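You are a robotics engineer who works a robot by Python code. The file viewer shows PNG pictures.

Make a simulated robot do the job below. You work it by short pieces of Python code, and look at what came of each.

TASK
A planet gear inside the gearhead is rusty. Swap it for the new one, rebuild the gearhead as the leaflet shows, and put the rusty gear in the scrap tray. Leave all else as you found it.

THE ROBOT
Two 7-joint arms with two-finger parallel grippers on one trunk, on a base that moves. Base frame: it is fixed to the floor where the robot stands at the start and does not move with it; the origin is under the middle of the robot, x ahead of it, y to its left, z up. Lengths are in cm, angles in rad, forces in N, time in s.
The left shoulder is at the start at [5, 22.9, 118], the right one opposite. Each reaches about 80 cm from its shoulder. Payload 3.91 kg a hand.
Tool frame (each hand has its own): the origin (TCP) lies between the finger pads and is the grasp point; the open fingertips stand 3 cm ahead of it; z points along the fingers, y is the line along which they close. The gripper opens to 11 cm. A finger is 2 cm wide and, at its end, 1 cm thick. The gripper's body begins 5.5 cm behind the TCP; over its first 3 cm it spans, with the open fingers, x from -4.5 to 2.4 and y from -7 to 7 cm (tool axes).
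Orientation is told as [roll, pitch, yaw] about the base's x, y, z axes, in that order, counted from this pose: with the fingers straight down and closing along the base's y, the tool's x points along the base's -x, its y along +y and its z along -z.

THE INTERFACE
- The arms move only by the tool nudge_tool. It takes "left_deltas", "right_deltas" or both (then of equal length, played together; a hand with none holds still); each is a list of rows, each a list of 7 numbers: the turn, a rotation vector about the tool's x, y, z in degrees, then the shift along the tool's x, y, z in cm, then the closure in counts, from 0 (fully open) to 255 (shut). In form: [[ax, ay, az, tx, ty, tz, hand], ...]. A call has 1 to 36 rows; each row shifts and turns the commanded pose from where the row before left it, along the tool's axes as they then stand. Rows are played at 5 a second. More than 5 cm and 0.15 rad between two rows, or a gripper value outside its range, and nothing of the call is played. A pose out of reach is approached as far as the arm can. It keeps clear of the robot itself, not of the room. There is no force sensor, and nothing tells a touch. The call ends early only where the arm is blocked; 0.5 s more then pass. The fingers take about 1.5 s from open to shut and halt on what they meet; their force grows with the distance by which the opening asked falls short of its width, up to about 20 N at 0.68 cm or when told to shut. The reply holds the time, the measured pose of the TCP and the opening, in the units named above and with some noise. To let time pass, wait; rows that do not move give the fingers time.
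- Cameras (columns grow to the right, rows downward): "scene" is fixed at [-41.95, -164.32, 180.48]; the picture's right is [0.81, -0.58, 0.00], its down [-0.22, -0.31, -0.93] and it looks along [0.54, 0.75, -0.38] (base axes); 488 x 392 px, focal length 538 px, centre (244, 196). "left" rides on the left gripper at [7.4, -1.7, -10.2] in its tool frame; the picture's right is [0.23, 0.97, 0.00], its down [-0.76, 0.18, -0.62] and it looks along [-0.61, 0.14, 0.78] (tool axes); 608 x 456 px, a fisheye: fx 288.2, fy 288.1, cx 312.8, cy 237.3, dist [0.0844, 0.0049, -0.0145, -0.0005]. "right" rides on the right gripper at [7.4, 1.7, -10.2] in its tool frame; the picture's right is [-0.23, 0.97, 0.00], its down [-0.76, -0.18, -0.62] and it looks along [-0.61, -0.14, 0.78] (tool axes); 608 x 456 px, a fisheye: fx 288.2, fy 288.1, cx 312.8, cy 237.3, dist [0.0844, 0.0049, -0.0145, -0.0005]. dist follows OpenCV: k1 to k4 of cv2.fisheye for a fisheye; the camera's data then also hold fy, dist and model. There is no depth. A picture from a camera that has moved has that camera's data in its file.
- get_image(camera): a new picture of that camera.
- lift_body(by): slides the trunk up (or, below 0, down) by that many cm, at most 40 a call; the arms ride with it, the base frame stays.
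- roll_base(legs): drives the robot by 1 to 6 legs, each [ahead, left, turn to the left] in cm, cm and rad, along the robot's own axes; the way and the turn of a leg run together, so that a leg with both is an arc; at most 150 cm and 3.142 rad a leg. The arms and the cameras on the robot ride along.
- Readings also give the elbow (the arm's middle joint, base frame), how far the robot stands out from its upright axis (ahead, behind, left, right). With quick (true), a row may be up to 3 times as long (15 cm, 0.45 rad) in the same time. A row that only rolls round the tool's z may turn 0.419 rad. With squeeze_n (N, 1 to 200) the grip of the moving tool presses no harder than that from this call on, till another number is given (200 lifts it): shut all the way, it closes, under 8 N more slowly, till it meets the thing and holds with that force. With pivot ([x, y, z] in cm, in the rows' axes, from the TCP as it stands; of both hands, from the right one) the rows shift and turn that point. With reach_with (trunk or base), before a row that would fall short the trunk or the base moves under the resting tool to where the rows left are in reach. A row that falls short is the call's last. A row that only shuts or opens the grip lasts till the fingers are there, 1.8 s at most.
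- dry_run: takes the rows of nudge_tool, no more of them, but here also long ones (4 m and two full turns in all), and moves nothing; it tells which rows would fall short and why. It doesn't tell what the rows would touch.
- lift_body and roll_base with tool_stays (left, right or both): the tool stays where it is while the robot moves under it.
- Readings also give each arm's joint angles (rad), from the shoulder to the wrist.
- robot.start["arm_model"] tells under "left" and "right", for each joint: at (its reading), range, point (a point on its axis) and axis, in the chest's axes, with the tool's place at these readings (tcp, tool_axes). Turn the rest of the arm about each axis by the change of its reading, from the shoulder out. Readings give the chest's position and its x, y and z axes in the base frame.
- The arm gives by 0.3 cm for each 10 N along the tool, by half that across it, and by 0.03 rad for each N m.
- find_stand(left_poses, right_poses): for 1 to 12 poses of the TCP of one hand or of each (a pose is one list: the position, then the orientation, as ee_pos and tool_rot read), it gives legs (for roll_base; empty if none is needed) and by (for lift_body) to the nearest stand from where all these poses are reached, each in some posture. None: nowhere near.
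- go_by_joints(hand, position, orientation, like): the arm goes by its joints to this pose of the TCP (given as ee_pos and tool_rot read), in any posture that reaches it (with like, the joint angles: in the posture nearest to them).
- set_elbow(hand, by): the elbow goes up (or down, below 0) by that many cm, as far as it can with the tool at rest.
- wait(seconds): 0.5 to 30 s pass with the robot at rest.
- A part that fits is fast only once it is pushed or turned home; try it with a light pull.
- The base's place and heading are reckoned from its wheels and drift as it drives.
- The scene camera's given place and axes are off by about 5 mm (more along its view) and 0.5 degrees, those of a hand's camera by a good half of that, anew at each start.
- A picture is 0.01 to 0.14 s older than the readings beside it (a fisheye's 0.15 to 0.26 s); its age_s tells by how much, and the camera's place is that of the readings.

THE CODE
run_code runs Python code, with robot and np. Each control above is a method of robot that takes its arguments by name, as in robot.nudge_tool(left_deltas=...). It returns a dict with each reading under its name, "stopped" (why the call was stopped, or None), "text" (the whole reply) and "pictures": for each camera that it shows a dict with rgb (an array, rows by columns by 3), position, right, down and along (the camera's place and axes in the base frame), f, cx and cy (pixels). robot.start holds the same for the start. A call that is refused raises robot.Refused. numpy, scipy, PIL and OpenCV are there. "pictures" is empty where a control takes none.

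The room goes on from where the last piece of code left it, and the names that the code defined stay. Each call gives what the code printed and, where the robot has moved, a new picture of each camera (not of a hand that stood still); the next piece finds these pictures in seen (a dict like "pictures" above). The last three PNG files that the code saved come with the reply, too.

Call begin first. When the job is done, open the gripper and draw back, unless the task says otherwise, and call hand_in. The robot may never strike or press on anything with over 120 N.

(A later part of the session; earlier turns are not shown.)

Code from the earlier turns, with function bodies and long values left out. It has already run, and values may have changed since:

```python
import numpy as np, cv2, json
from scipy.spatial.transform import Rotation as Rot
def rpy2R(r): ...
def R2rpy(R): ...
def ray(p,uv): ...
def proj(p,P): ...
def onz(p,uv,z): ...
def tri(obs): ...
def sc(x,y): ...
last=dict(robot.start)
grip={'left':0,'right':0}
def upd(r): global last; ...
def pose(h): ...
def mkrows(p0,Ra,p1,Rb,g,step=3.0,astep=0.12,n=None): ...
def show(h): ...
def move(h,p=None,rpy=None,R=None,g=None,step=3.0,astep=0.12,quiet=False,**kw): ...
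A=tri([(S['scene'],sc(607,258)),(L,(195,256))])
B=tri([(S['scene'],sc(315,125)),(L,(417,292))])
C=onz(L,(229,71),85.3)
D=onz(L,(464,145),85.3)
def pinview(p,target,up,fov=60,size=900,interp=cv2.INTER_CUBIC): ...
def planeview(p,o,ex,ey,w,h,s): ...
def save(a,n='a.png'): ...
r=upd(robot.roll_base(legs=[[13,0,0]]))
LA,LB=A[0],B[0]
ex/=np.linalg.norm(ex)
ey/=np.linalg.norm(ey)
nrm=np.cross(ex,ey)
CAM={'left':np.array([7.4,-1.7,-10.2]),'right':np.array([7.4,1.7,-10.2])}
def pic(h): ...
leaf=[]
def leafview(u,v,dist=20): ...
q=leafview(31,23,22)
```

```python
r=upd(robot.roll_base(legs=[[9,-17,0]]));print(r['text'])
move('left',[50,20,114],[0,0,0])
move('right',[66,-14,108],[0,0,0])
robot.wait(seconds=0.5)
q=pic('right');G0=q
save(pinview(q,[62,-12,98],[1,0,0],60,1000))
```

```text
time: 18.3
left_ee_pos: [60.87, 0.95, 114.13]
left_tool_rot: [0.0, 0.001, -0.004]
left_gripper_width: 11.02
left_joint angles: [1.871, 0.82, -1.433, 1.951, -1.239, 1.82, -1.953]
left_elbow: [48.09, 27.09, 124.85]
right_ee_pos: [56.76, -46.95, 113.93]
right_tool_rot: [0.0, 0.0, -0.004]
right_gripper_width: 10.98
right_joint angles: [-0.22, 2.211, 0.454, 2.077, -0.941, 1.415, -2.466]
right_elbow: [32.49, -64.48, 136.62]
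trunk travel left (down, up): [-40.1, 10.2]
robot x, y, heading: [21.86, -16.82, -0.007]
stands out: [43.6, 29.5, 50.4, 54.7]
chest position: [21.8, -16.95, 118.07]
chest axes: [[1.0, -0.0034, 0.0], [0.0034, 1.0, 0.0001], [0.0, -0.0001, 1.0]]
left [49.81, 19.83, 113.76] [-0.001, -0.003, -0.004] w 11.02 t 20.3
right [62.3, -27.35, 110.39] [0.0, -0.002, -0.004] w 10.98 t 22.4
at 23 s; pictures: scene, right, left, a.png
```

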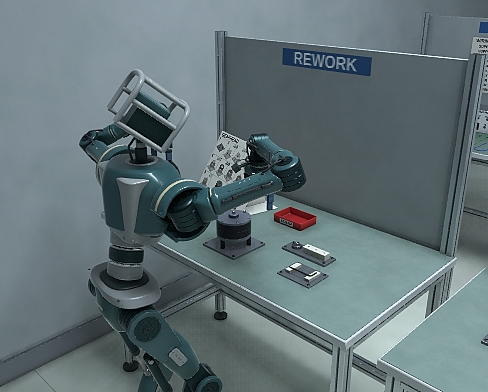

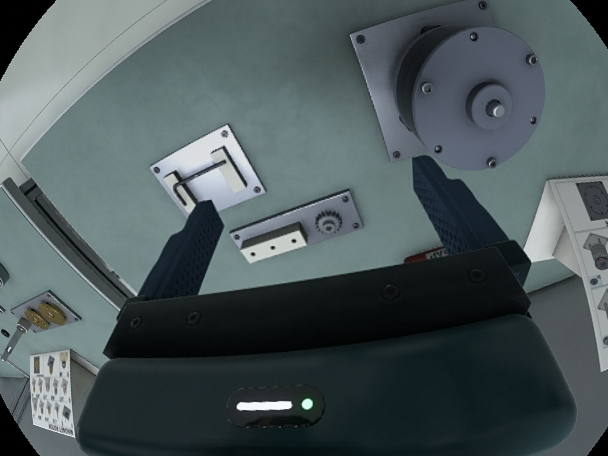

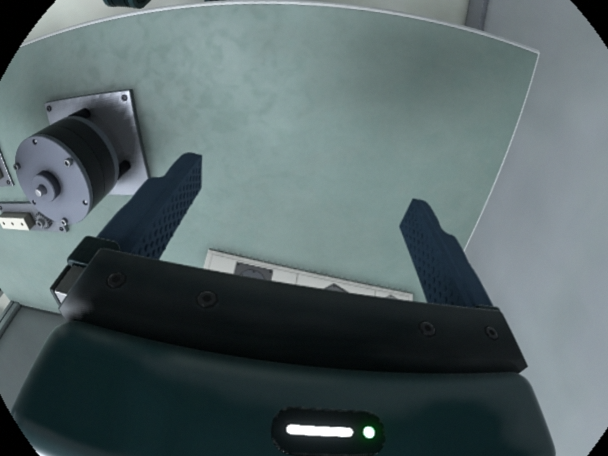

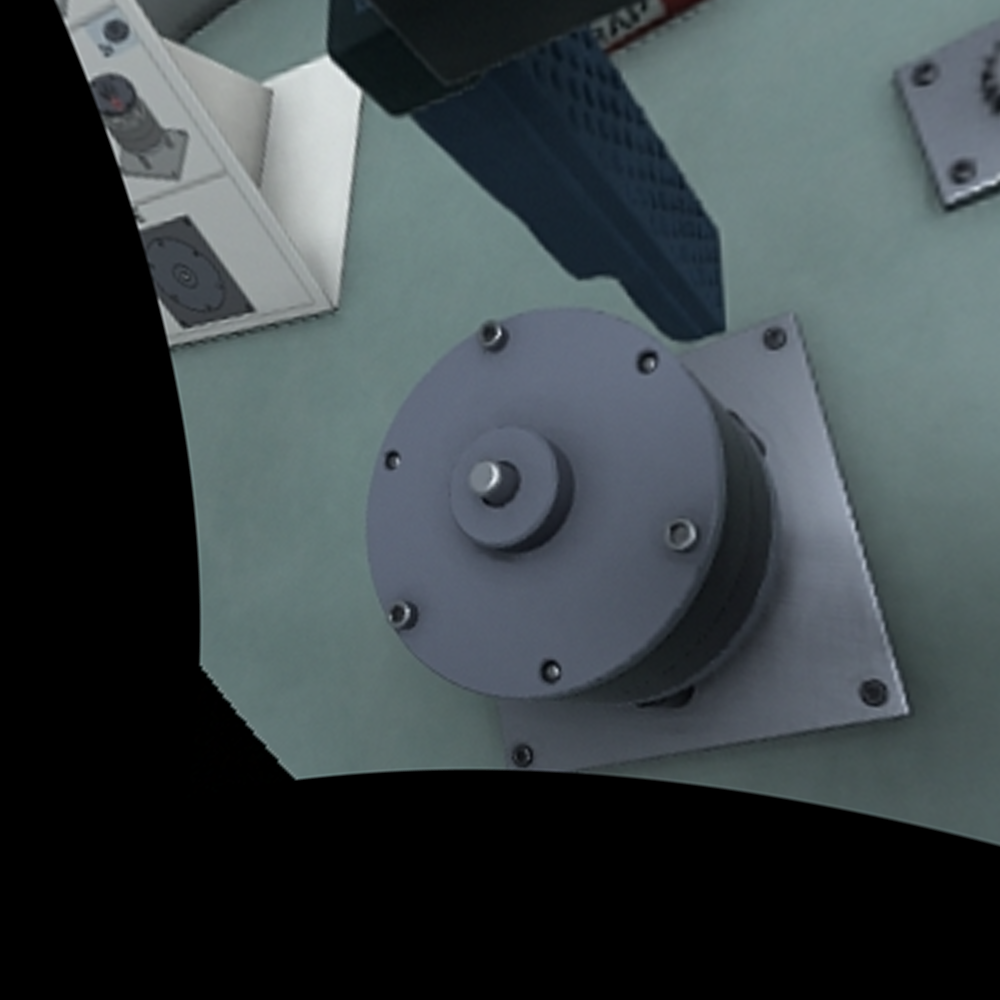

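```python
print(last['text'])
AM=robot.start['arm_model']
def fk(h,q,chest=None):
    m=AM[h];R=np.eye(3);t=np.zeros(3);pts=[]
    for i in range(7):
        ax=np.array(m['axis'][i]);ax=ax/np.linalg.norm(ax);pt=np.array(m['point'][i])
        pts.append(R@pt+t)
        Ri=Rot.from_rotvec(ax*(q[i]-m['at'][i])).as_matrix()
        t=t+R@(pt-Ri@pt);R=R@Ri
    p=R@np.array(m['tcp'])+t;Rt=R@np.array(m['tool_axes']).T
    cp=np.array(last['chest position']);Rc=np.array(last['chest axes']).T
    return cp+Rc@p,Rc@Rt,[cp+Rc@x for x in pts]
p,R,pts=fk('right',last['right_joint angles']);print(p,R2rpy(R),pts[3])
from scipy.optimize import least_squares
def ik(h,p,R,q0,elb=None,w=0.01):
    lo,hi=np.array(AM[h]['range']).T
    def f(q):
        a,b,pts=fk(h,q)
        return np.r_[a-p,30*Rot.from_matrix(b.T@R).as_rotvec(),w*(q-q0),[] if elb is None else [0.1*(pts[3][2]-elb)]]
    s=least_squares(f,np.clip(q0,lo+1e-3,hi-1e-3),bounds=(lo,hi))
    return s.x,np.linalg.norm(s.fun[:6]),fk(h,s.x)[2][3]
for e in [115,120,125,130,135,140]:
    for q0 in ([1.8,0.6,1.5,1.7,1.3,1.7,2.0],last['right_joint angles']):
        print(e,*ik('right',np.array([62,-12,105.]),rpy2R([0,0,0]),np.array(q0),e))
```

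```text
taken
[ 62.241 -27.33  110.309] [ 0.001  0.    -0.003] [ 51.342 -55.371 128.696]
115 [ 1.872 -0.401  2.566  0.482  0.875  1.752  3.002] 23.135402797854137 [ 54.725 -28.952 125.094]
115 [-1.152  2.566  1.341  2.038 -1.268  1.209 -1.744] 12.566690585522949 [ 51.38  -55.303 128.705]
120 [ 1.873 -0.401  2.566  0.484  0.875  1.752  3.002] 23.135283408073455 [ 54.716 -28.952 125.13 ]
120 [-1.152  2.566  1.341  2.038 -1.268  1.209 -1.744] 12.56668915131875 [ 51.38  -55.303 128.705]
125 [ 1.874 -0.401  2.566  0.485  0.876  1.752  3.002] 23.135242408139217 [ 54.707 -28.952 125.167]
125 [-1.152  2.566  1.341  2.038 -1.268  1.209 -1.744] 12.566688339248714 [ 51.38  -55.303 128.706]
130 [ 1.875 -0.401  2.566  0.487  0.876  1.752  3.002] 23.135279575704665 [ 54.698 -28.952 125.203]
130 [-1.152  2.566  1.341  2.038 -1.268  1.209 -1.744] 12.566688149594304 [ 51.38  -55.303 128.706]
135 [ 1.877 -0.401  2.566  0.489  0.876  1.752  3.002] 23.135394686597355 [ 54.688 -28.952 125.239]
135 [-1.152  2.566  1.341  2.038 -1.268  1.21  -1.744] 12.566688581972983 [ 51.38  -55.303 128.706]
140 [ 1.878 -0.401  2.566  0.49   0.876  1.752  3.002] 23.135587499504716 [ 54.679 -28.952 125.276]
140 [-1.152  2.566  1.341  2.038 -1.268  1.21  -1.744] 12.566689636131226 [ 51.38  -55.303 128.706]
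at 23 s; pictures: none, as the robot has not moved
```

```python
print(last['left_joint angles'],last['right_joint angles'])
for e in [112,118,124,130]:
    for q0 in ([1.87,0.82,-1.43,1.95,-1.24,1.82,-1.95],[1.87,0.82,-1.43,1.95,-1.24,1.82,1.95]):
        print(e,*ik('right',np.array([62,-12,105.]),rpy2R([0,0,0]),np.array(q0),e))
for P in [[62,-12,112],[68,-45,90],[81,-38,92],[81,-27,90],[55,-30,90]]:
    print(P,*ik('right',np.array(P),rpy2R([0,0,0]),np.array([1.87,0.82,-1.43,1.95,-1.24,1.82,-1.95])))
```

```text
[1.852, 1.555, -1.286, 2.22, -1.201, 2.011, -2.391] [-1.159, 2.562, 1.442, 1.868, -1.213, 1.567, -1.876]
112 [ 1.345  0.027 -1.13   1.591 -1.809  1.998 -1.683] 7.300723076625396e-06 [ 56.979 -39.113 112.001]
112 [ 2.854 -0.401 -2.566  2.102  0.814  0.375  3.002] 12.22145236833357 [ 36.15  -26.886 144.588]
118 [ 1.554  0.097 -1.367  1.591 -1.583  1.773 -1.654] 4.611379082363812e-06 [ 57.574 -41.134 118.   ]
118 [ 2.855 -0.401 -2.566  2.103  0.814  0.376  3.002] 12.22124179717975 [ 36.126 -26.886 144.597]
124 [ 1.764  0.115 -1.602  1.591 -1.379  1.558 -1.673] 4.024109079815875e-06 [ 56.985 -41.652 124.   ]
124 [ 2.856 -0.401 -2.566  2.103  0.815  0.376  3.002] 12.221079369579728 [ 36.102 -26.886 144.605]
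130 [ 1.981  0.082 -1.846  1.591 -1.155  1.343 -1.741] 5.413690261584994e-06 [ 55.22  -40.677 130.   ]
130 [ 2.857 -0.401 -2.566  2.103  0.815  0.377  3.002] 12.220951914962692 [ 36.078 -26.886 144.614]
[62, -12, 112] [ 1.853  0.102 -1.491  1.52  -1.294  1.69  -1.699] 4.466337282404768e-06 [ 56.299 -41.241 126.898]
[68, -45, 90] [ 1.46   0.954 -1.711  1.724 -1.671  1.353 -2.36 ] 3.85936698647622e-06 [ 45.831 -64.188 115.676]
[81, -38, 92] [ 1.489  0.468 -1.669  1.037 -1.565  1.417 -2.573] 1.180483983669482e-05 [ 54.938 -52.284 115.575]
[81, -27, 90] [ 1.456  0.203 -1.688  0.895 -1.571  1.391 -2.446] 1.5885566662318636e-05 [ 57.053 -44.378 114.362]
[55, -30, 90] [ 1.399  0.734 -1.721  2.19  -1.83   1.432 -1.661] 5.725698447876364e-06 [ 50.399 -59.349 113.67 ]
at 23 s; pictures: none, as the robot has not moved
```

```python
move('right',[60,-45,116],[0,0,0])
qq,e,el=ik('right',np.array([62,-42,116.]),rpy2R([0,0,0]),np.array([1.87,0.82,-1.43,1.95,-1.24,1.82,-1.95]));print(qq,e,el)
r=upd(robot.go_by_joints(hand='right',position=[62,-42,116],orientation=[0,0,0],like=[float(x) for x in qq]));print(r['text'])
```

```text
right [59.81, -45.21, 116.0] [0.002, 0.0, 0.0] w 10.98 t 24.8
[ 1.893  0.959 -1.413  1.875 -1.253  1.909 -2.159] 1.3589691699007453e-06 [ 44.838 -64.328 124.454]
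time: 30.4
left_ee_pos: [49.84, 19.84, 113.79]
left_tool_rot: [0.001, 0.001, -0.003]
left_gripper_width: 11.02
left_joint angles: [1.826, 1.55, -1.248, 2.215, -1.194, 2.021, -2.388]
left_elbow: [29.03, 36.48, 119.35]
right_ee_pos: [61.94, -42.02, 115.99]
right_tool_rot: [0.002, -0.002, 0.0]
right_gripper_width: 10.98
right_joint angles: [1.965, 0.967, -1.501, 1.874, -1.227, 1.871, -2.176]
right_elbow: [44.22, -64.55, 125.32]
trunk travel left (down, up): [-40.1, 10.2]
robot x, y, heading: [21.87, -16.84, -0.007]
stands out: [45.1, 29.5, 60.1, 53.6]
chest position: [21.62, -17.09, 117.87]
chest axes: [[1.0, -0.0034, 0.0001], [0.0034, 1.0, -0.0001], [-0.0001, 0.0001, 1.0]]
at 30 s; pictures: scene, right
```

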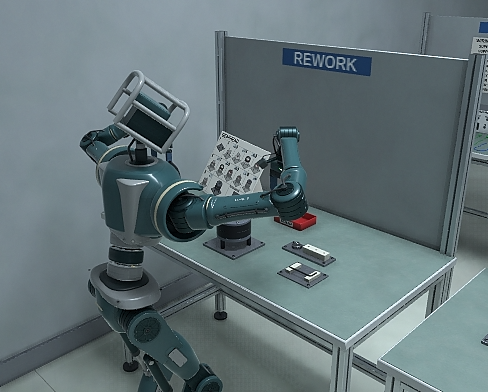

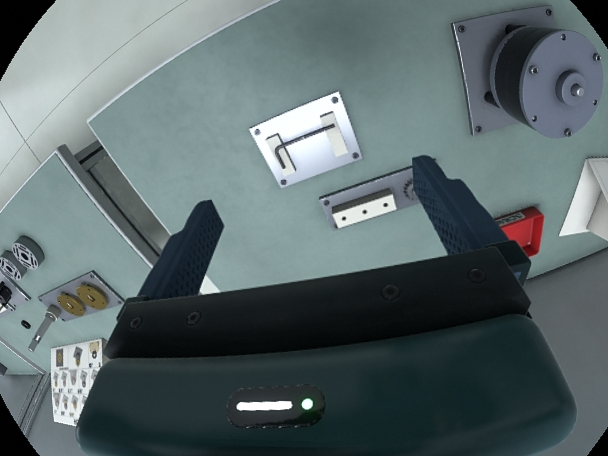

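```python
def samp(h,n=8):
    out=[]
    for i in range(n):
        r=upd(robot.get_image(camera=h));p=r['pictures'][h]
        out.append(np.r_[r[h+'_ee_pos'],r[h+'_tool_rot'],p['position'],r['chest position'],r['time']] if h+'_ee_pos' in r else p['position'])
    return np.array(out)
print(samp('right',4))
for i in range(5):
    r=upd(robot.wait(seconds=0.5));print(r['right_ee_pos'],r['right_tool_rot'],r['right_joint angles'],r['chest position'])
for i in range(5):
    r=upd(robot.nudge_tool(right_deltas=[[0,0,0,0,0,0,0]]));print(r['right_ee_pos'],r['right_tool_rot'],r['right_joint angles'],r['chest position'],list(r['pictures']))
print(robot.get_image(camera='right')['text'])
```

```text
[[ 54.66 -40.38 126.14]
 [ 54.66 -40.38 126.14]
 [ 54.66 -40.38 126.14]
 [ 54.66 -40.38 126.14]]
[61.98, -42.02, 115.99] [0.002, -0.002, 0.0] [1.965, 0.967, -1.499, 1.874, -1.227, 1.871, -2.176] [21.63, -17.1, 117.87]
[61.98, -42.02, 115.98] [0.002, -0.002, 0.0] [1.965, 0.967, -1.499, 1.874, -1.227, 1.871, -2.176] [21.63, -17.1, 117.87]
[61.98, -42.02, 115.98] [0.004, -0.002, 0.0] [1.965, 0.967, -1.499, 1.874, -1.227, 1.871, -2.176] [21.63, -17.1, 117.87]
[61.98, -42.02, 115.98] [0.004, -0.002, 0.0] [1.965, 0.967, -1.499, 1.874, -1.227, 1.871, -2.176] [21.63, -17.1, 117.87]
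[61.98, -42.02, 115.98] [0.004, -0.002, 0.0] [1.965, 0.967, -1.499, 1.874, -1.227, 1.871, -2.176] [21.63, -17.1, 117.87]
[61.98, -42.02, 115.98] [0.004, -0.002, 0.0] [1.965, 0.967, -1.499, 1.874, -1.227, 1.871, -2.176] [21.63, -17.1, 117.87] []
[61.98, -42.02, 115.98] [0.004, -0.002, 0.0] [1.965, 0.967, -1.499, 1.874, -1.227, 1.871, -2.176] [21.63, -17.1, 117.87] []
[61.98, -42.02, 115.98] [0.004, -0.002, 0.0] [1.965, 0.967, -1.499, 1.874, -1.227, 1.871, -2.176] [21.63, -17.1, 117.87] []
[61.98, -42.02, 115.98] [0.004, -0.002, 0.0] [1.965, 0.967, -1.499, 1.874, -1.227, 1.871, -2.176] [21.63, -17.1, 117.87] []
[61.98, -42.02, 115.98] [0.004, -0.002, 0.0] [1.965, 0.967, -1.499, 1.874, -1.227, 1.871, -2.176] [21.63, -17.1, 117.87] []
taken
at 34 s; pictures: scene
```

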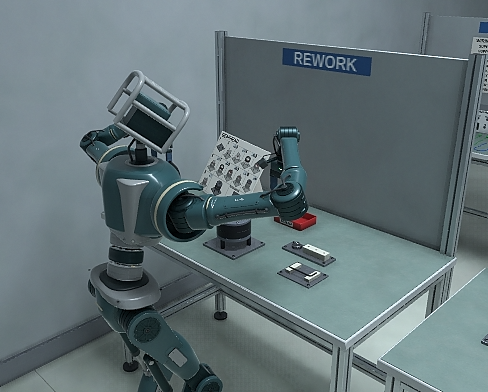

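```python
cmd={'right':(np.array([62.,-42,116]),rpy2R([0,0,0])),'left':pose('left')}
def play(h,rows,**kw):
    for i in range(0,len(rows),36):
        r=upd(robot.nudge_tool(**{h+'_deltas':rows[i:i+36]},**kw))
        if r['stopped'] or 'short' in r['text']:
            print('!!',r['text'][:600]); return r,False
    return r,True
def err(h):
    p,R=pose(h);return p-cmd[h][0],Rot.from_matrix(R@cmd[h][1].T).as_rotvec()
def mv(h,p=None,rpy=None,R=None,g=None,step=3.0,astep=0.12,quiet=False,n=None,**kw):
    p0,Ra=cmd[h]
    p1=p0 if p is None else np.array(p,float)
    Rb=R if R is not None else (Ra if rpy is None else rpy2R(rpy))
    if g is not None: grip[h]=g
    r,ok=play(h,mkrows(p0,Ra,p1,Rb,grip[h],step,astep,n),**kw)
    cmd[h]=(p1,Rb)
    if not quiet or not ok: print(h,last[h+'_ee_pos'],last[h+'_tool_rot'],'w',last[h+'_gripper_width'],'err',*err(h),'t',last['time'])
    return ok
V=[]
def view(h):
    upd(robot.wait(seconds=0.5));q=pic(h);q['pose']=pose(h);q['cmd']=cmd[h];q['q']=last[h+'_joint angles'];q['h']=h;V.append(q);return q
for P in [[66,-42,104],[70,-46,97],[72,-42,97],[76,-34,100],[80,-36,98],[80,-28,98],[62,-42,116]]:
    mv('right',P);view('right');print('   ',*err('right'),last['chest position'])
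save(pinview(V[1],[68,-45,87],[1,0,0],60,1000),'a.png')
save(pinview(V[4],[80,-35,87],[1,0,0],70,1000),'b.png')
save(pinview(V[5],[80,-27,87],[1,0,0],40,1000),'c.png')
```

```text
right [65.95, -41.76, 103.83] [0.002, -0.002, 0.002] w 10.98 err [-0.05  0.24 -0.17] [ 0.002 -0.002  0.002] t 35.9
    [-0.01  0.22 -0.17] [ 0.004 -0.002  0.   ] [21.67, -16.97, 118.55]
right [69.85, -45.86, 97.07] [0.004, 0.0, 0.002] w 10.98 err [-0.15  0.14  0.07] [0.004 0.    0.002] t 37.4
    [-0.17  0.16  0.08] [ 0.002 -0.002  0.   ] [21.66, -16.97, 118.55]
right [72.03, -41.74, 97.05] [0.002, 0.0, 0.0] w 10.98 err [0.03 0.26 0.05] [0.002 0.    0.   ] t 38.7
    [0.04 0.26 0.08] [ 0.004 -0.002  0.   ] [21.67, -16.98, 118.55]
right [76.1, -33.93, 100.07] [0.002, -0.002, 0.0] w 10.98 err [0.1  0.07 0.07] [ 0.002 -0.002  0.   ] t 40.4
    [0.09 0.05 0.02] [ 0.004 -0.002  0.   ] [21.58, -17.08, 118.13]
right [79.97, -36.05, 97.99] [0.004, 0.0, 0.002] w 10.98 err [-0.03 -0.05 -0.01] [0.004 0.    0.002] t 41.8
    [-0.02 -0.05  0.01] [ 0.002 -0.002  0.   ] [21.58, -17.08, 118.13]
right [80.24, -28.38, 98.1] [0.002, -0.002, 0.0] w 10.98 err [ 0.24 -0.38  0.1 ] [ 0.002 -0.002  0.   ] t 43.3
    [ 0.24 -0.39  0.08] [ 0.004 -0.002  0.   ] [21.58, -17.08, 118.13]
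right [62.19, -41.87, 116.07] [0.004, -0.005, 0.0] w 10.98 err [0.19 0.13 0.07] [ 0.004 -0.005  0.   ] t 46.2
    [0.21 0.15 0.06] [ 0.003 -0.002  0.002] [21.58, -17.07, 118.09]
at 47 s; pictures: scene, a.png, b.png, c.png
```

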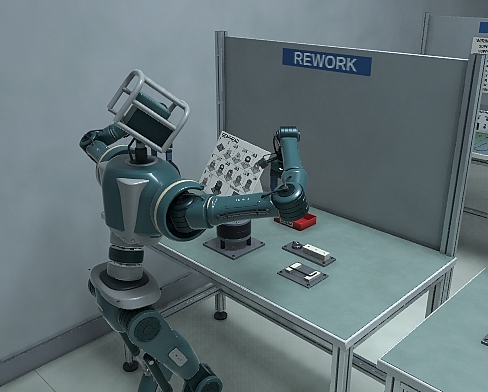

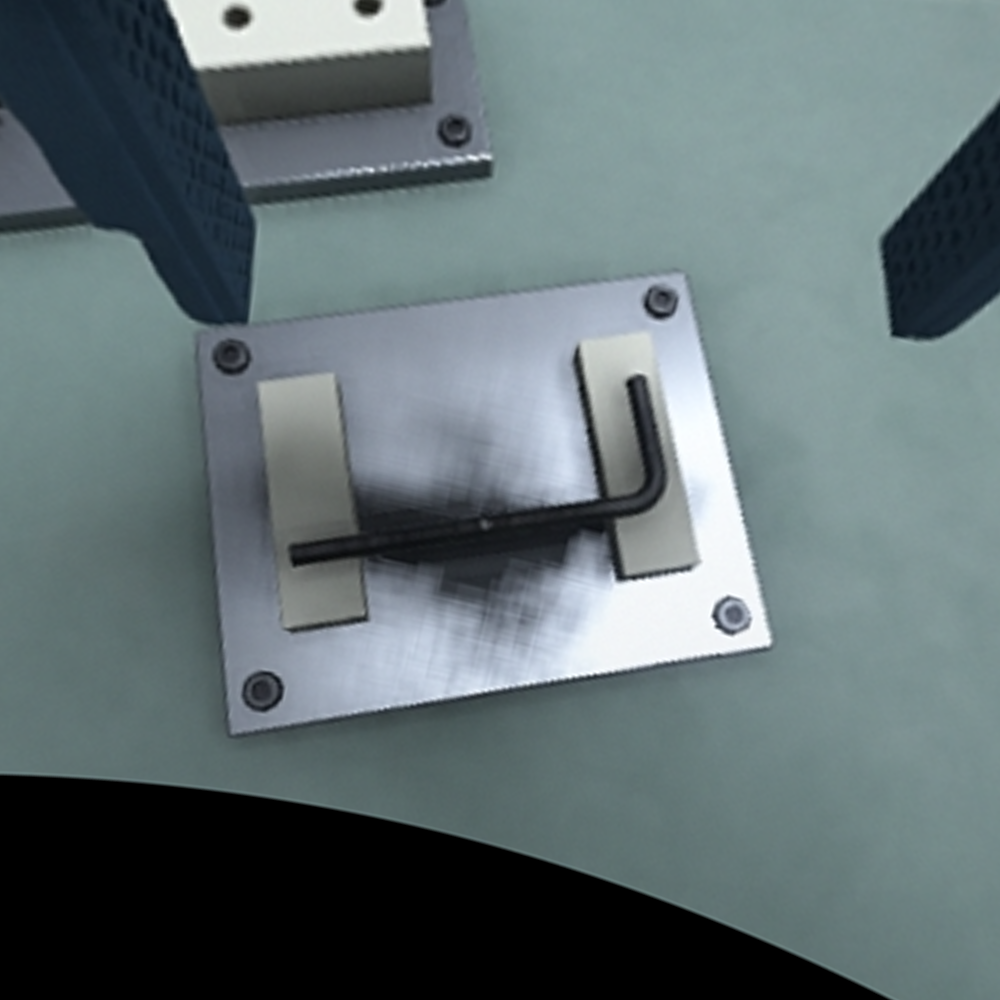

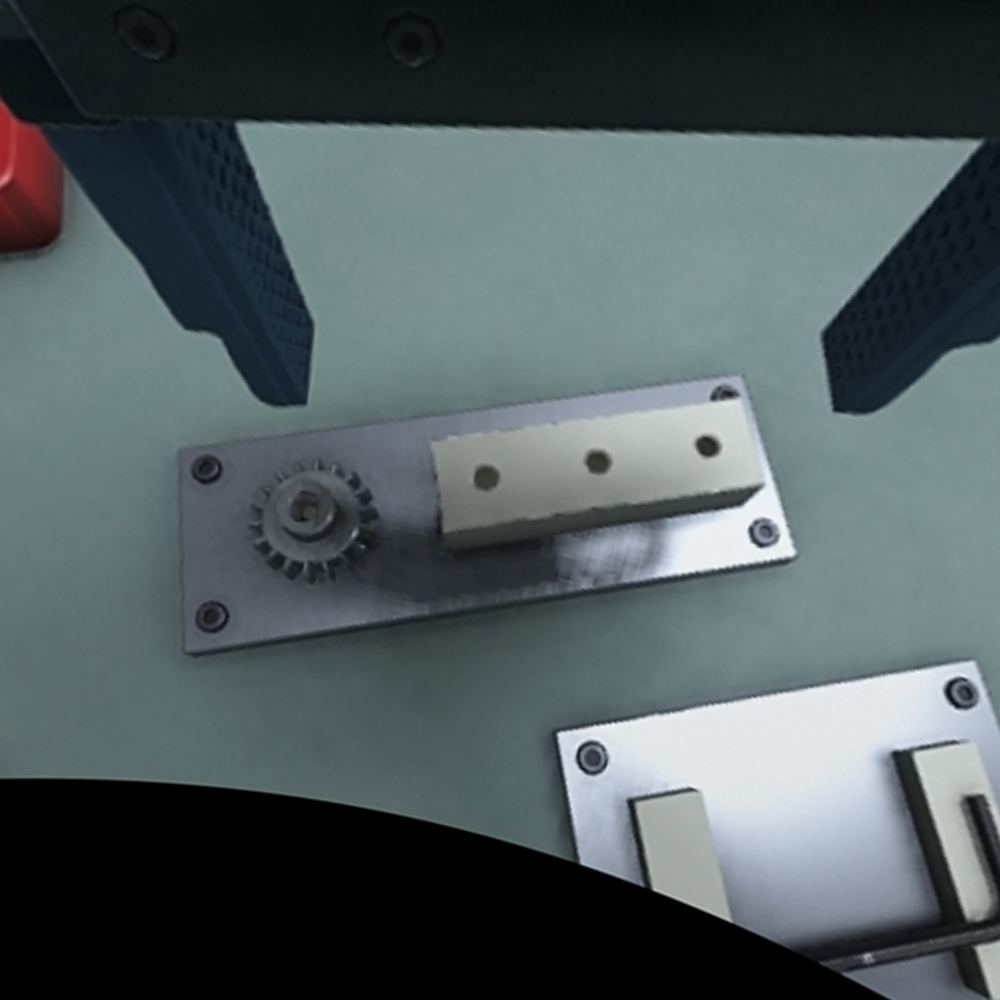

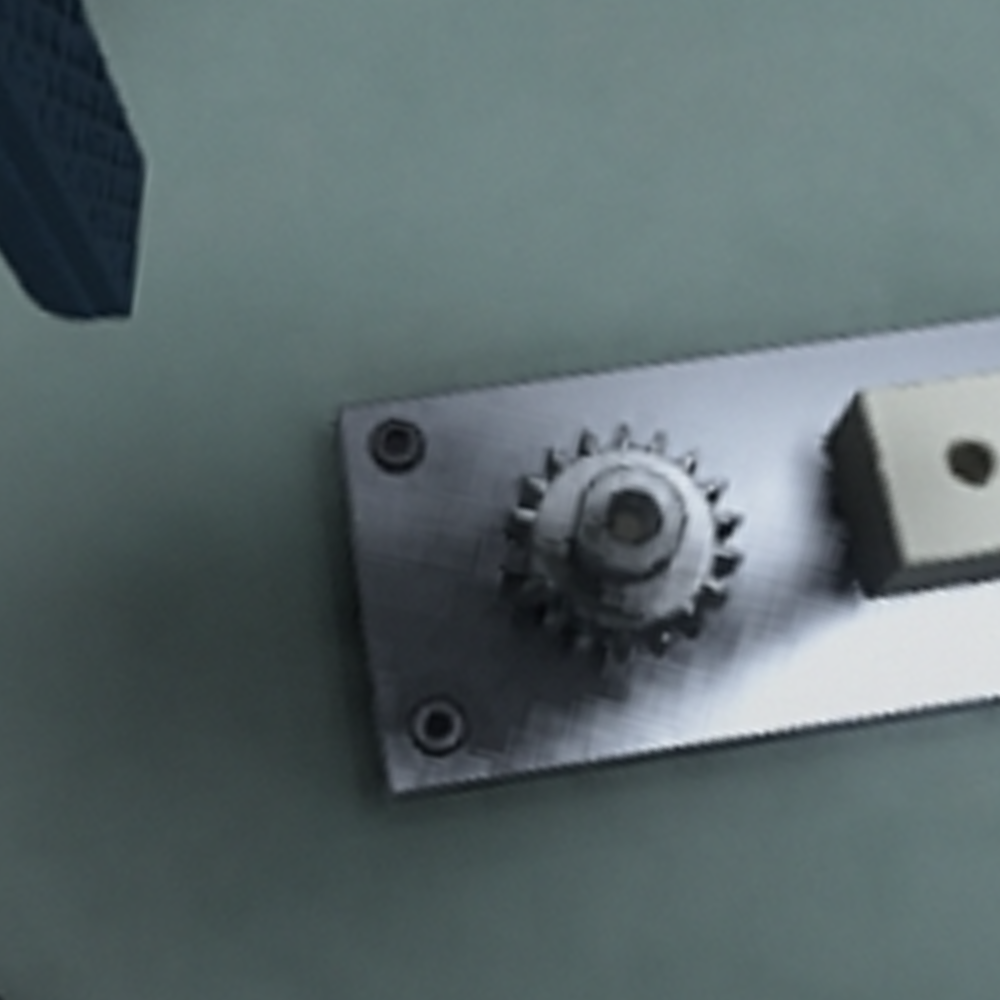

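```python
GC=np.array([62.3,-12.2,97])
def Ry(yaw,pitch=0,roll=0):
    return Rot.from_euler('z',yaw).as_matrix()@rpy2R([roll,pitch,0])
def lookpose(h,T,R,dist,dirv=(-0.3,0,0.954)):
    d=R@np.array(dirv)/np.linalg.norm(dirv);return np.array(T)-d*dist-R@CAM[h]
i0=len(V)
mv('right',[62,-14,110],quiet=True)
for yaw,pit,dist in [(0,0,20),(0.8,0,20),(0,0.2,24),(-0.8,0,20),(-1.6,0,20),(-1.6,0.25,21),(-2.4,0,20),(-3.1,0,20),(-3.9,0,20),(-3.1,0,26),(-1.6,-0.2,24),(0,-0.3,22)]:
    R=Ry(yaw,pit);p=lookpose('right',GC,R,dist);p[2]=max(p[2],104.5)
    ok=mv('right',p,R=R,astep=0.14)
    view('right')
    if not ok: break
tiles=[pinview(q,GC,-q['down'],60,400) for q in V[i0:]]
while len(tiles)%4: tiles.append(tiles[0]*0)
save(np.vstack([np.hstack(tiles[i:i+4]) for i in range(0,len(tiles),4)]))
print(i0,len(V))
```

```text
right [63.74, -14.02, 106.03] [0.004, -0.003, 0.001] w 10.98 err [ 0.04  -0.12   0.151] [ 0.004 -0.003  0.001] t 50.0
right [64.5, -12.4, 105.91] [0.005, 0.0, 0.796] w 10.98 err [ 0.005 -0.02   0.031] [ 0.003  0.004 -0.004] t 52.3
right [64.99, -13.88, 109.36] [-0.006, 0.203, -0.005] w 10.98 err [-0.028  0.02  -0.042] [-0.006  0.003 -0.004] t 54.4
right [62.12, -14.48, 105.82] [-0.001, -0.004, -0.799] w 10.98 err [ 0.064 -0.091 -0.059] [-0.004 -0.002  0.001] t 56.5
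right [60.53, -13.68, 105.98] [0.0, -0.002, -1.604] w 10.98 err [-0.03  -0.13   0.101] [-0.002  0.    -0.004] t 58.5
right [60.56, -15.71, 106.33] [0.001, 0.249, -1.6] w 10.98 err [ 0.061 -0.062  0.075] [-0.001 -0.001 -0.   ] t 59.9
right [60.12, -12.04, 105.89] [0.001, 0.002, -2.399] w 10.98 err [ 0.001 -0.148  0.011] [ 0.001 -0.002  0.001] t 62.0
right [60.71, -10.57, 105.92] [-0.003, 0.002, -3.099] w 10.98 err [-0.12  -0.01   0.041] [ 0.003 -0.002  0.001] t 64.2
right [62.37, -10.09, 106.0] [-0.001, 0.001, 2.38] w 10.98 err [-0.083 -0.087  0.121] [ 0.    -0.001 -0.003] t 66.3
right [62.65, -10.62, 111.57] [-0.001, -0.001, -3.096] w 10.98 err [ 0.021 -0.135 -0.033] [0.001 0.001 0.004] t 68.4
right [60.63, -9.8, 109.41] [-0.001, -0.204, -1.599] w 10.98 err [-0.039  0.026 -0.071] [-0.004  0.001  0.001] t 71.6
right [59.78, -13.89, 107.49] [-0.004, -0.299, 0.005] w 10.98 err [-0.097  0.01  -0.052] [-0.004  0.001  0.004] t 74.9
7 19
at 75 s; pictures: scene, right, a.png
```

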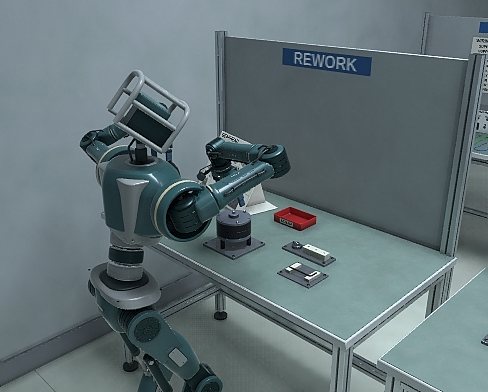

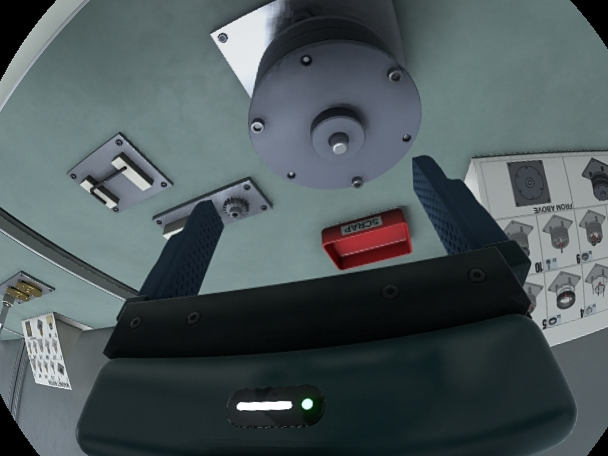

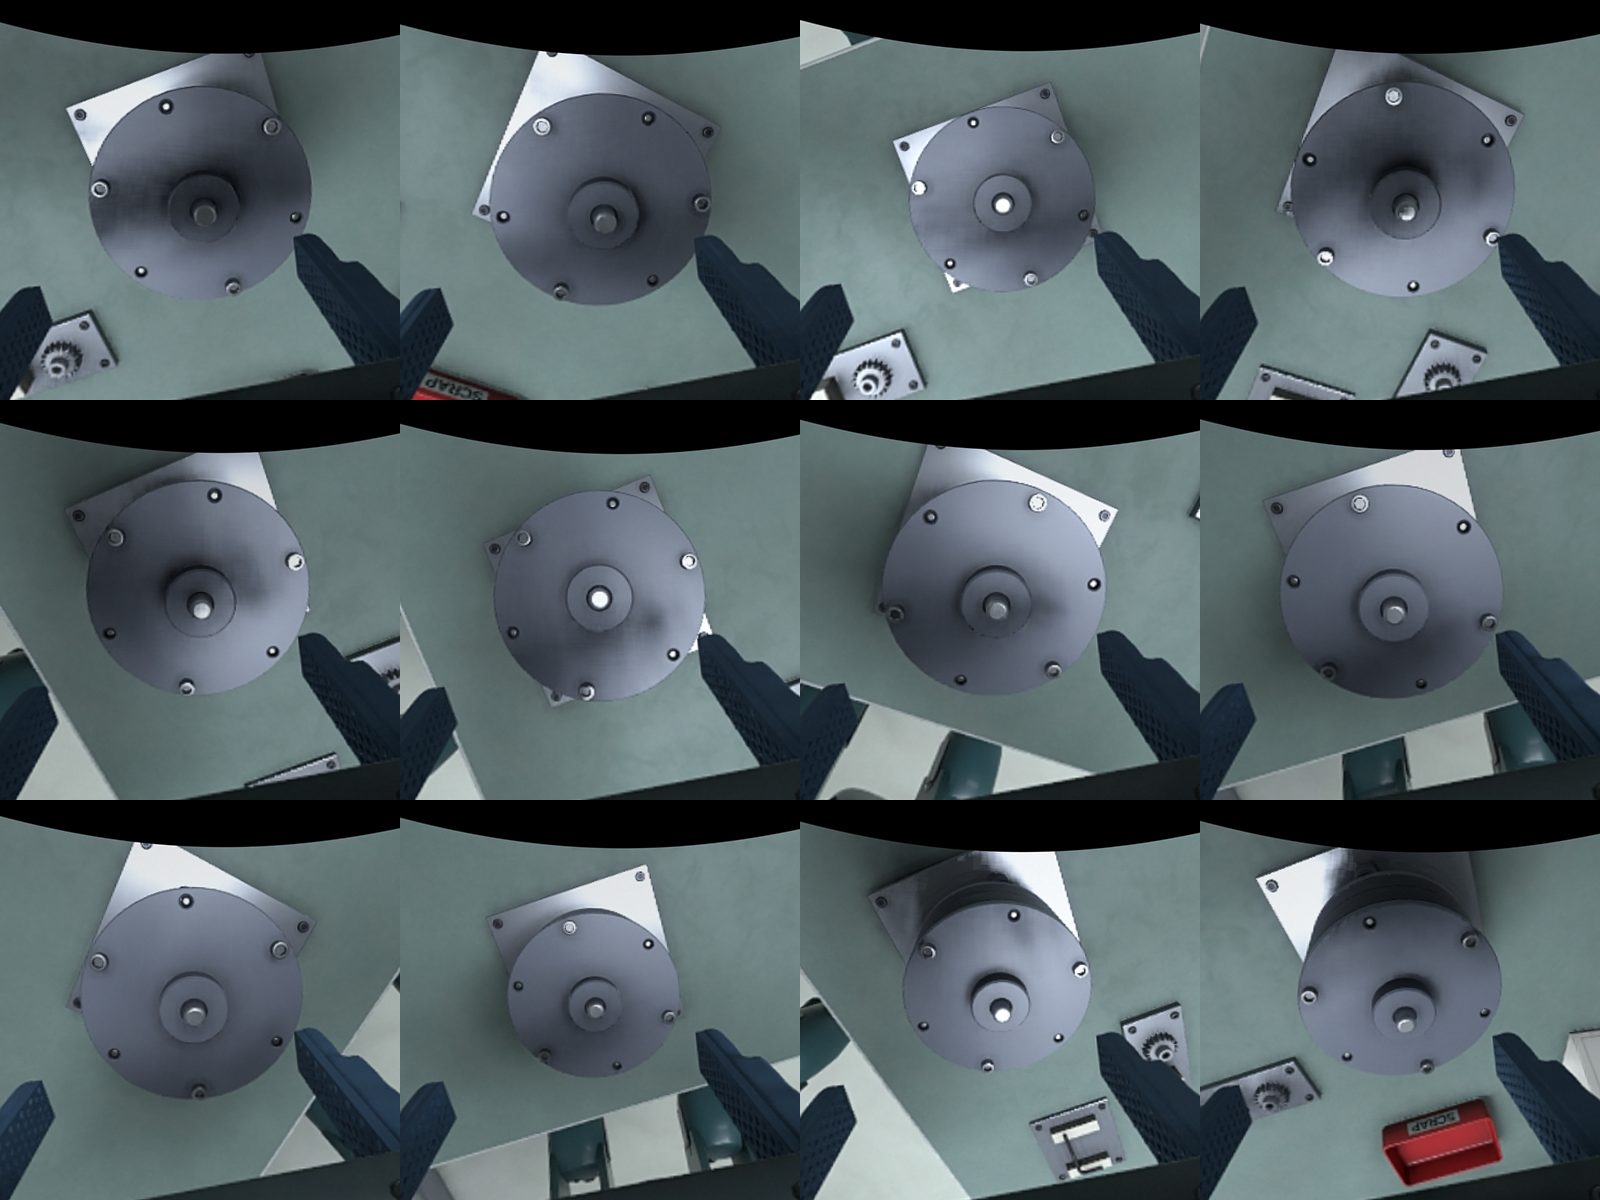

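```python
def pin2uv(p,target,up,fov,size,xy):
    a=np.asarray(target,float)-p['position'];a/=np.linalg.norm(a)
    r=np.cross(a,up);r/=np.linalg.norm(r);d=np.cross(a,r)
    f=size/2/np.tan(np.radians(fov/2))
    return proj(p,p['position']+a+(xy[0]-size/2)/f*r+(xy[1]-size/2)/f*d)
man={0:dict(SA=(100,189),SB=(272,126),SC=(233,288),DA=(166,106),DB=(296,216),DC=(141,271),SH=(204,215),P1=(80,115)),
1:dict(SA=(542,126),SB=(702,203),SC=(561,292),DA=(649,118),DB=(653,280),DC=(503,216),SH=(604,222),P2=(708,132),P4=(484,210)),
2:dict(SA=(919,188),SB=(1058,137),SC=(1031,279),DA=(973,122),DB=(1084,215),DC=(950,263),SH=(1002,205),P1=(904,146),P2=(1045,93)),
3:dict(SB=(1394,96),SA=(1326,257),DA=(1309,159),DB=(1488,140),DC=(1413,286),SH=(1406,213),P3=(1511,120)),
4:dict(SB=(115,537),SC=(295,562),SA=(187,688),DB=(215,495),DA=(110,633),DC=(273,651),SH=(202,609),P2=(79,516)),
5:dict(SB=(524,538),SC=(689,561),SA=(587,692),DB=(613,503),DA=(514,633),DC=(673,654),SH=(599,598),P2=(495,549),P3=(645,487)),
6:dict(SB=(895,614),SC=(1038,502),SA=(1053,670),DB=(931,517),DA=(961,680),DC=(1094,584),SH=(997,609),P4=(1105,516)),
7:dict(SB=(1329,671),SC=(1360,504),SA=(1489,622),DB=(1294,581),DA=(1421,684),DC=(1464,526),SH=(1394,611),P3=(1277,508)),
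8:dict(SB=(199,1093),SC=(99,962),SA=(280,949),DB=(114,1053),DA=(277,1041),DC=(186,901),SH=(194,1016),P1=(303,927)),
9:dict(SB=(544,1056),SC=(570,928),SA=(669,1017),DB=(518,986),DA=(617,1066),DC=(648,944),SH=(596,1010),P3=(497,924),P4=(640,876)),
10:dict(SB=(928,952),SC=(1081,970),SA=(988,1067),DB=(1014,915),DA=(923,1026),DC=(1059,1038),SH=(1002,1015),P2=(881,902)),
11:dict(SA=(1309,997),SB=(1470,941),SC=(1427,1067),DA=(1370,922),DB=(1485,1013),DC=(1347,1057),SH=(1406,1025),P1=(1272,886))}
OBS=[]
for k,d in man.items():
    q=V[i0+k]
    for n,xy in d.items():
        OBS.append([i0+k,n,pin2uv(q,GC,-q['down'],60,400,(xy[0]%400,xy[1]%400))])
PT={}
for n in sorted({o[1] for o in OBS}):
    X,e=tri([(V[o[0]],o[2]) for o in OBS if o[1]==n]);PT[n]=X;print(n,X,np.abs(e).max())
# nominal camera in the tool frame
for q in V[i0:i0+3]:
    p,R=q['pose'];print(R.T@(q['position']-p),R.T@q['right'],R.T@q['along'])
def camM(q): return np.stack([q['right'],q['down'],q['along']],1)
CAL={'right':np.zeros(6),'left':np.zeros(6)}
def corr(q,c=None,d=None):
    if c is None: c=CAL[q['h']]
    M=camM(q);u,_,vt=np.linalg.svd(M);M=u@vt
    pos=q['position']+M@c[:3];M=M@Rot.from_rotvec(c[3:6]).as_matrix()
    if d is not None:
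        Rd=Rot.from_rotvec(d[3:]).as_matrix();t=q['pose'][0];pos=t+Rd@(pos-t)+d[:3];M=Rd@M
    o=dict(q);o.update(position=pos,right=M[:,0],down=M[:,1],along=M[:,2]);return o
def ba(OBS,PT,h,sp=0.05,sr=0.002,spx=0.4,fixed=(),cal=True):
    names=sorted({o[1] for o in OBS}-set(fixed));vs=sorted({o[0] for o in OBS})
    def un(x): return (x[:6] if cal else CAL[h]),{**PT,**{n:x[6+3*i:9+3*i] for i,n in enumerate(names)}},{v:x[6+3*len(names)+6*i:][:6] for i,v in enumerate(vs)}
    def f(x):
        c,P,D=un(x);cs={v:corr(V[v],c if V[v]['h']==h else None,D[v]) for v in vs}
        r=[(proj(cs[v],P[n])-uv)/spx for v,n,uv in OBS]
        return np.r_[np.concatenate(r),x[:3]/0.4,x[3:6]/0.008,np.concatenate([np.r_[D[v][:3]/sp,D[v][3:]/sr] for v in vs])]
    x0=np.r_[CAL[h],np.concatenate([PT[n] for n in names]) if names else [],np.zeros(6*len(vs))]
    s=least_squares(f,x0,loss='soft_l1',x_scale='jac');c,P,D=un(s.x)
    res=s.fun[:2*len(OBS)].reshape(-1,2)*spx
    return c,P,D,res
c,P,D_,res=ba(OBS,PT,'right')
print(c,np.sqrt((res**2).mean()));[print(n,P[n]) for n in P];[print(v,D_[v][:3],D_[v][3:]*1000) for v in D_]
```

```text
DA [ 56.807 -12.854  97.219] 3.4
DB [64.415 -6.66  97.24 ] 2.9
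DC [ 65.965 -16.329  97.243] 3.5
P1 [ 56.446 -20.345  86.615] 1.6
P2 [54.104 -5.965 86.869] 1.9
P3 [68.352 -3.644 86.986] 1.5
P4 [ 70.679 -17.791  87.275] 0.4
SA [ 60.405 -17.229  97.691] 3.1
SB [58.837 -7.546 97.684] 3.0
SC [ 67.963 -11.048  97.716] 2.8
SH [ 62.423 -11.962  99.441] 3.6
[  7.288   1.778 -10.055] [-0.229  0.973  0.003] [-0.606 -0.145  0.782]
[  7.229   1.607 -10.392] [-0.225  0.974  0.001] [-0.609 -0.141  0.781]
[  7.297   1.685 -10.21 ] [-0.227  0.974  0.   ] [-0.607 -0.142  0.782]
[ 0.208  0.065 -0.349  0.002 -0.005 -0.004] 0.323972255247779
DA [ 56.686 -12.863  96.96 ]
DB [64.496 -6.495 96.968]
DC [ 66.109 -16.436  96.944]
P1 [ 56.283 -20.493  86.126]
P2 [53.836 -5.769 86.098]
P3 [68.6   -3.315 86.063]
P4 [ 71.009 -18.111  86.199]
SA [ 60.393 -17.368  97.421]
SB [58.764 -7.416 97.448]
SC [ 68.148 -11.002  97.456]
SH [ 62.457 -11.936  99.241]
7 [0.05  0.047 0.019] [ 0.919 -0.181  0.14 ]
8 [-0.034 -0.125 -0.131] [-1.178  0.222  1.051]
9 [ 0.084  0.007 -0.01 ] [-0.126 -2.097  0.055]
10 [-0.06  -0.044 -0.012] [-1.711  0.28   0.313]
11 [-0.016  0.014  0.003] [ 0.66   0.33  -0.284]
12 [-0.019  0.004  0.039] [ 0.875  0.651 -0.594]
13 [-0.021  0.016  0.007] [ 0.679  0.113 -0.23 ]
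14 [ 0.025 -0.003  0.009] [ 0.792 -0.677  0.335]
15 [-0.033  0.023  0.087] [ 0.008  0.814 -0.779]
16 [ 0.032 -0.017  0.016] [-1.653 -0.832 -0.007]
17 [ 0.025 -0.036 -0.033] [-1.023 -0.001 -0.018]
18 [-0.003  0.045 -0.038] [0.845 0.035 0.474]
at 75 s; pictures: none, as the robot has not moved
```

```python
PT=P
rel=[]
for q in V:
    p,R=q['pose'];pc,Rc=q['cmd'];rel.append(np.r_[R.T@(q['position']-p),Rc.T@(q['position']-pc)])
rel=np.array(rel);print(rel,rel.mean(0),rel.std(0))
Mt=Rot.from_matrix([q['pose'][1].T@camM(q) for q in V]).mean().as_matrix();pt_=rel.mean(0)[:3]
print(np.array([Rot.from_matrix((q['pose'][1]@Mt).T@camM(q)).as_rotvec() for q in V]).std(0))
Vorig=list(V)
for mode in ['pic','pose','cmd']:
    for i,q in enumerate(Vorig):
        o=dict(q)
        if mode!='pic':
            p,R=q[mode];M=R@Mt;o.update(position=p+R@pt_,right=M[:,0],down=M[:,1],along=M[:,2])
        V[i]=o
    c,P,D_,res=ba(OBS,PT,'right',sp=0.1,sr=0.003)
    dd=np.array(list(D_.values()));print(mode,c,np.sqrt((res**2).mean()),dd.std(0)*[1,1,1,1e3,1e3,1e3])
    c,P,D_,res=ba(OBS,PT,'right',sp=0.0001,sr=0.00001);print('   rigid',c,np.sqrt((res**2).mean()))
V[:]=Vorig
```

```text
[[  7.139   1.532 -10.408   7.17    1.71  -10.23 ]
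 [  7.129   1.721 -10.271   7.32    1.86  -10.34 ]
 [  7.34    1.691 -10.198   7.32    1.91  -10.27 ]
 [  7.27    1.63  -10.068   7.2     1.64  -10.08 ]
 [  7.09    1.561 -10.251   7.13    1.49  -10.25 ]
 [  7.339   1.881 -10.257   7.12    1.45  -10.33 ]
 [  7.386   1.716 -10.23    7.2     1.82  -10.28 ]
 [  7.288   1.778 -10.055   7.29    1.61  -10.211]
 [  7.229   1.607 -10.392   7.23    1.559 -10.391]
 [  7.297   1.685 -10.21    7.306   1.71  -10.18 ]
 [  7.288   1.849 -10.323   7.215   1.827 -10.241]
 [  7.42    1.886 -10.243   7.308   1.878 -10.351]
 [  7.267   1.789 -10.164   7.218   1.822 -10.269]
 [  7.464   1.716 -10.193   7.336   1.808 -10.221]
 [  7.528   1.8   -10.212   7.402   1.79  -10.241]
 [  7.542   1.625 -10.068   7.525   1.752 -10.181]
 [  7.497   1.717 -10.156   7.499   1.889 -10.097]
 [  7.29    1.853 -10.234   7.393   1.782 -10.15 ]
 [  7.188   1.629 -10.269   7.278   1.67  -10.268]] [  7.315   1.719 -10.221   7.287   1.736 -10.241] [0.129 0.103 0.093 0.109 0.131 0.079]
[0.001 0.001 0.001]
pic [ 0.209  0.001 -0.234  0.002 -0.005 -0.004] 0.31641094397702446 [0.043 0.045 0.063 1.233 0.771 0.618]
   rigid [ 0.095  0.384 -1.066  0.002  0.003 -0.015] 0.8017887603931853
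pose [ 0.171 -0.061 -0.308  0.001 -0.004 -0.004] 0.31511723007523945 [0.04  0.061 0.046 1.156 0.692 1.131]
   rigid [ 0.035 -0.    -1.016 -0.007  0.001 -0.007] 0.7824789853434673
cmd [ 0.187  0.111 -0.537  0.002 -0.003 -0.004] 0.32240993639216614 [0.039 0.03  0.051 1.556 0.779 1.208]
   rigid [ 0.141  0.491 -0.95   0.007  0.    -0.01 ] 0.5906639364061035
at 75 s; pictures: none, as the robot has not moved
```

```python
c,P,D_,res=ba(OBS,PT,'right',sp=0.08,sr=0.002);CAL['right']=c;PT=P;print(c)
CT={'right':(pt_,Mt)}
def fuse(q):
    # camera pose from the mean of the picture's own data, the reading and the command
    h=q['h'];pt,M=CT[h];o=dict(q)
    ps=[q['position']]+[q[m][0]+q[m][1]@pt for m in('pose','cmd')]
    Ms=[camM(q)]+[q[m][1]@M for m in('pose','cmd')]
    w=np.array([1,1,1.5]) if np.linalg.norm(ps[2]-ps[1])<0.5 else np.array([1,1,0.])
    w=w/w.sum();Mm=Rot.from_matrix(Ms).mean(weights=w).as_matrix()
    o.update(position=w@np.array(ps),right=Mm[:,0],down=Mm[:,1],along=Mm[:,2]);return o
KC=np.array([69,-45,87.5])
mv('right',[64,-40,108],[0,0,0],quiet=True)
i1=len(V)
for yaw,pit,dist in [(0.16,0,17),(0.16,-0.4,18.5),(-1.4,0,17),(-1.4,-0.4,18.5),(-3.0,0,17),(-3.0,0.25,17)]:
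    R=Ry(yaw,pit);p=lookpose('right',KC,R,dist,(-0.33,-0.08,0.94));p[2]=max(p[2],93)
    ok=mv('right',p,R=R,astep=0.14)
    view('right')
    if not ok: break
tiles=[pinview(q,KC,-q['down'],50,640) for q in V[i1:]]
save(np.vstack([np.hstack(tiles[i:i+3]) for i in range(0,len(tiles),3)]))
```

```text
[ 0.212  0.022 -0.276  0.002 -0.005 -0.004]
right [70.86, -45.18, 93.3] [0.002, 0.0, 0.155] w 10.98 err [ 0.042 -0.13   0.011] [ 0.002  0.    -0.005] t 79.4
right [67.31, -45.49, 94.71] [0.002, -0.4, 0.163] w 10.98 err [-0.132 -0.016  0.076] [0.002 0.    0.004] t 81.1
right [68.92, -46.96, 93.3] [-0.006, -0.001, -1.404] w 10.98 err [-0.049 -0.141  0.011] [-0.002  0.006 -0.004] t 84.5
right [68.62, -43.44, 94.71] [0.005, -0.399, -1.404] w 10.98 err [0.11  0.007 0.076] [ 0.002 -0.004 -0.002] t 86.0
right [67.12, -45.01, 93.37] [0.0, -0.005, -3.0] w 10.98 err [-0.063 -0.094  0.081] [-0.001  0.005  0.   ] t 89.3
right [65.76, -45.13, 92.97] [0.003, 0.25, -3.0] w 10.98 err [-0.06  -0.019 -0.03 ] [-0.003 -0.    -0.001] t 90.5
at 91 s; pictures: scene, right, a.png
```

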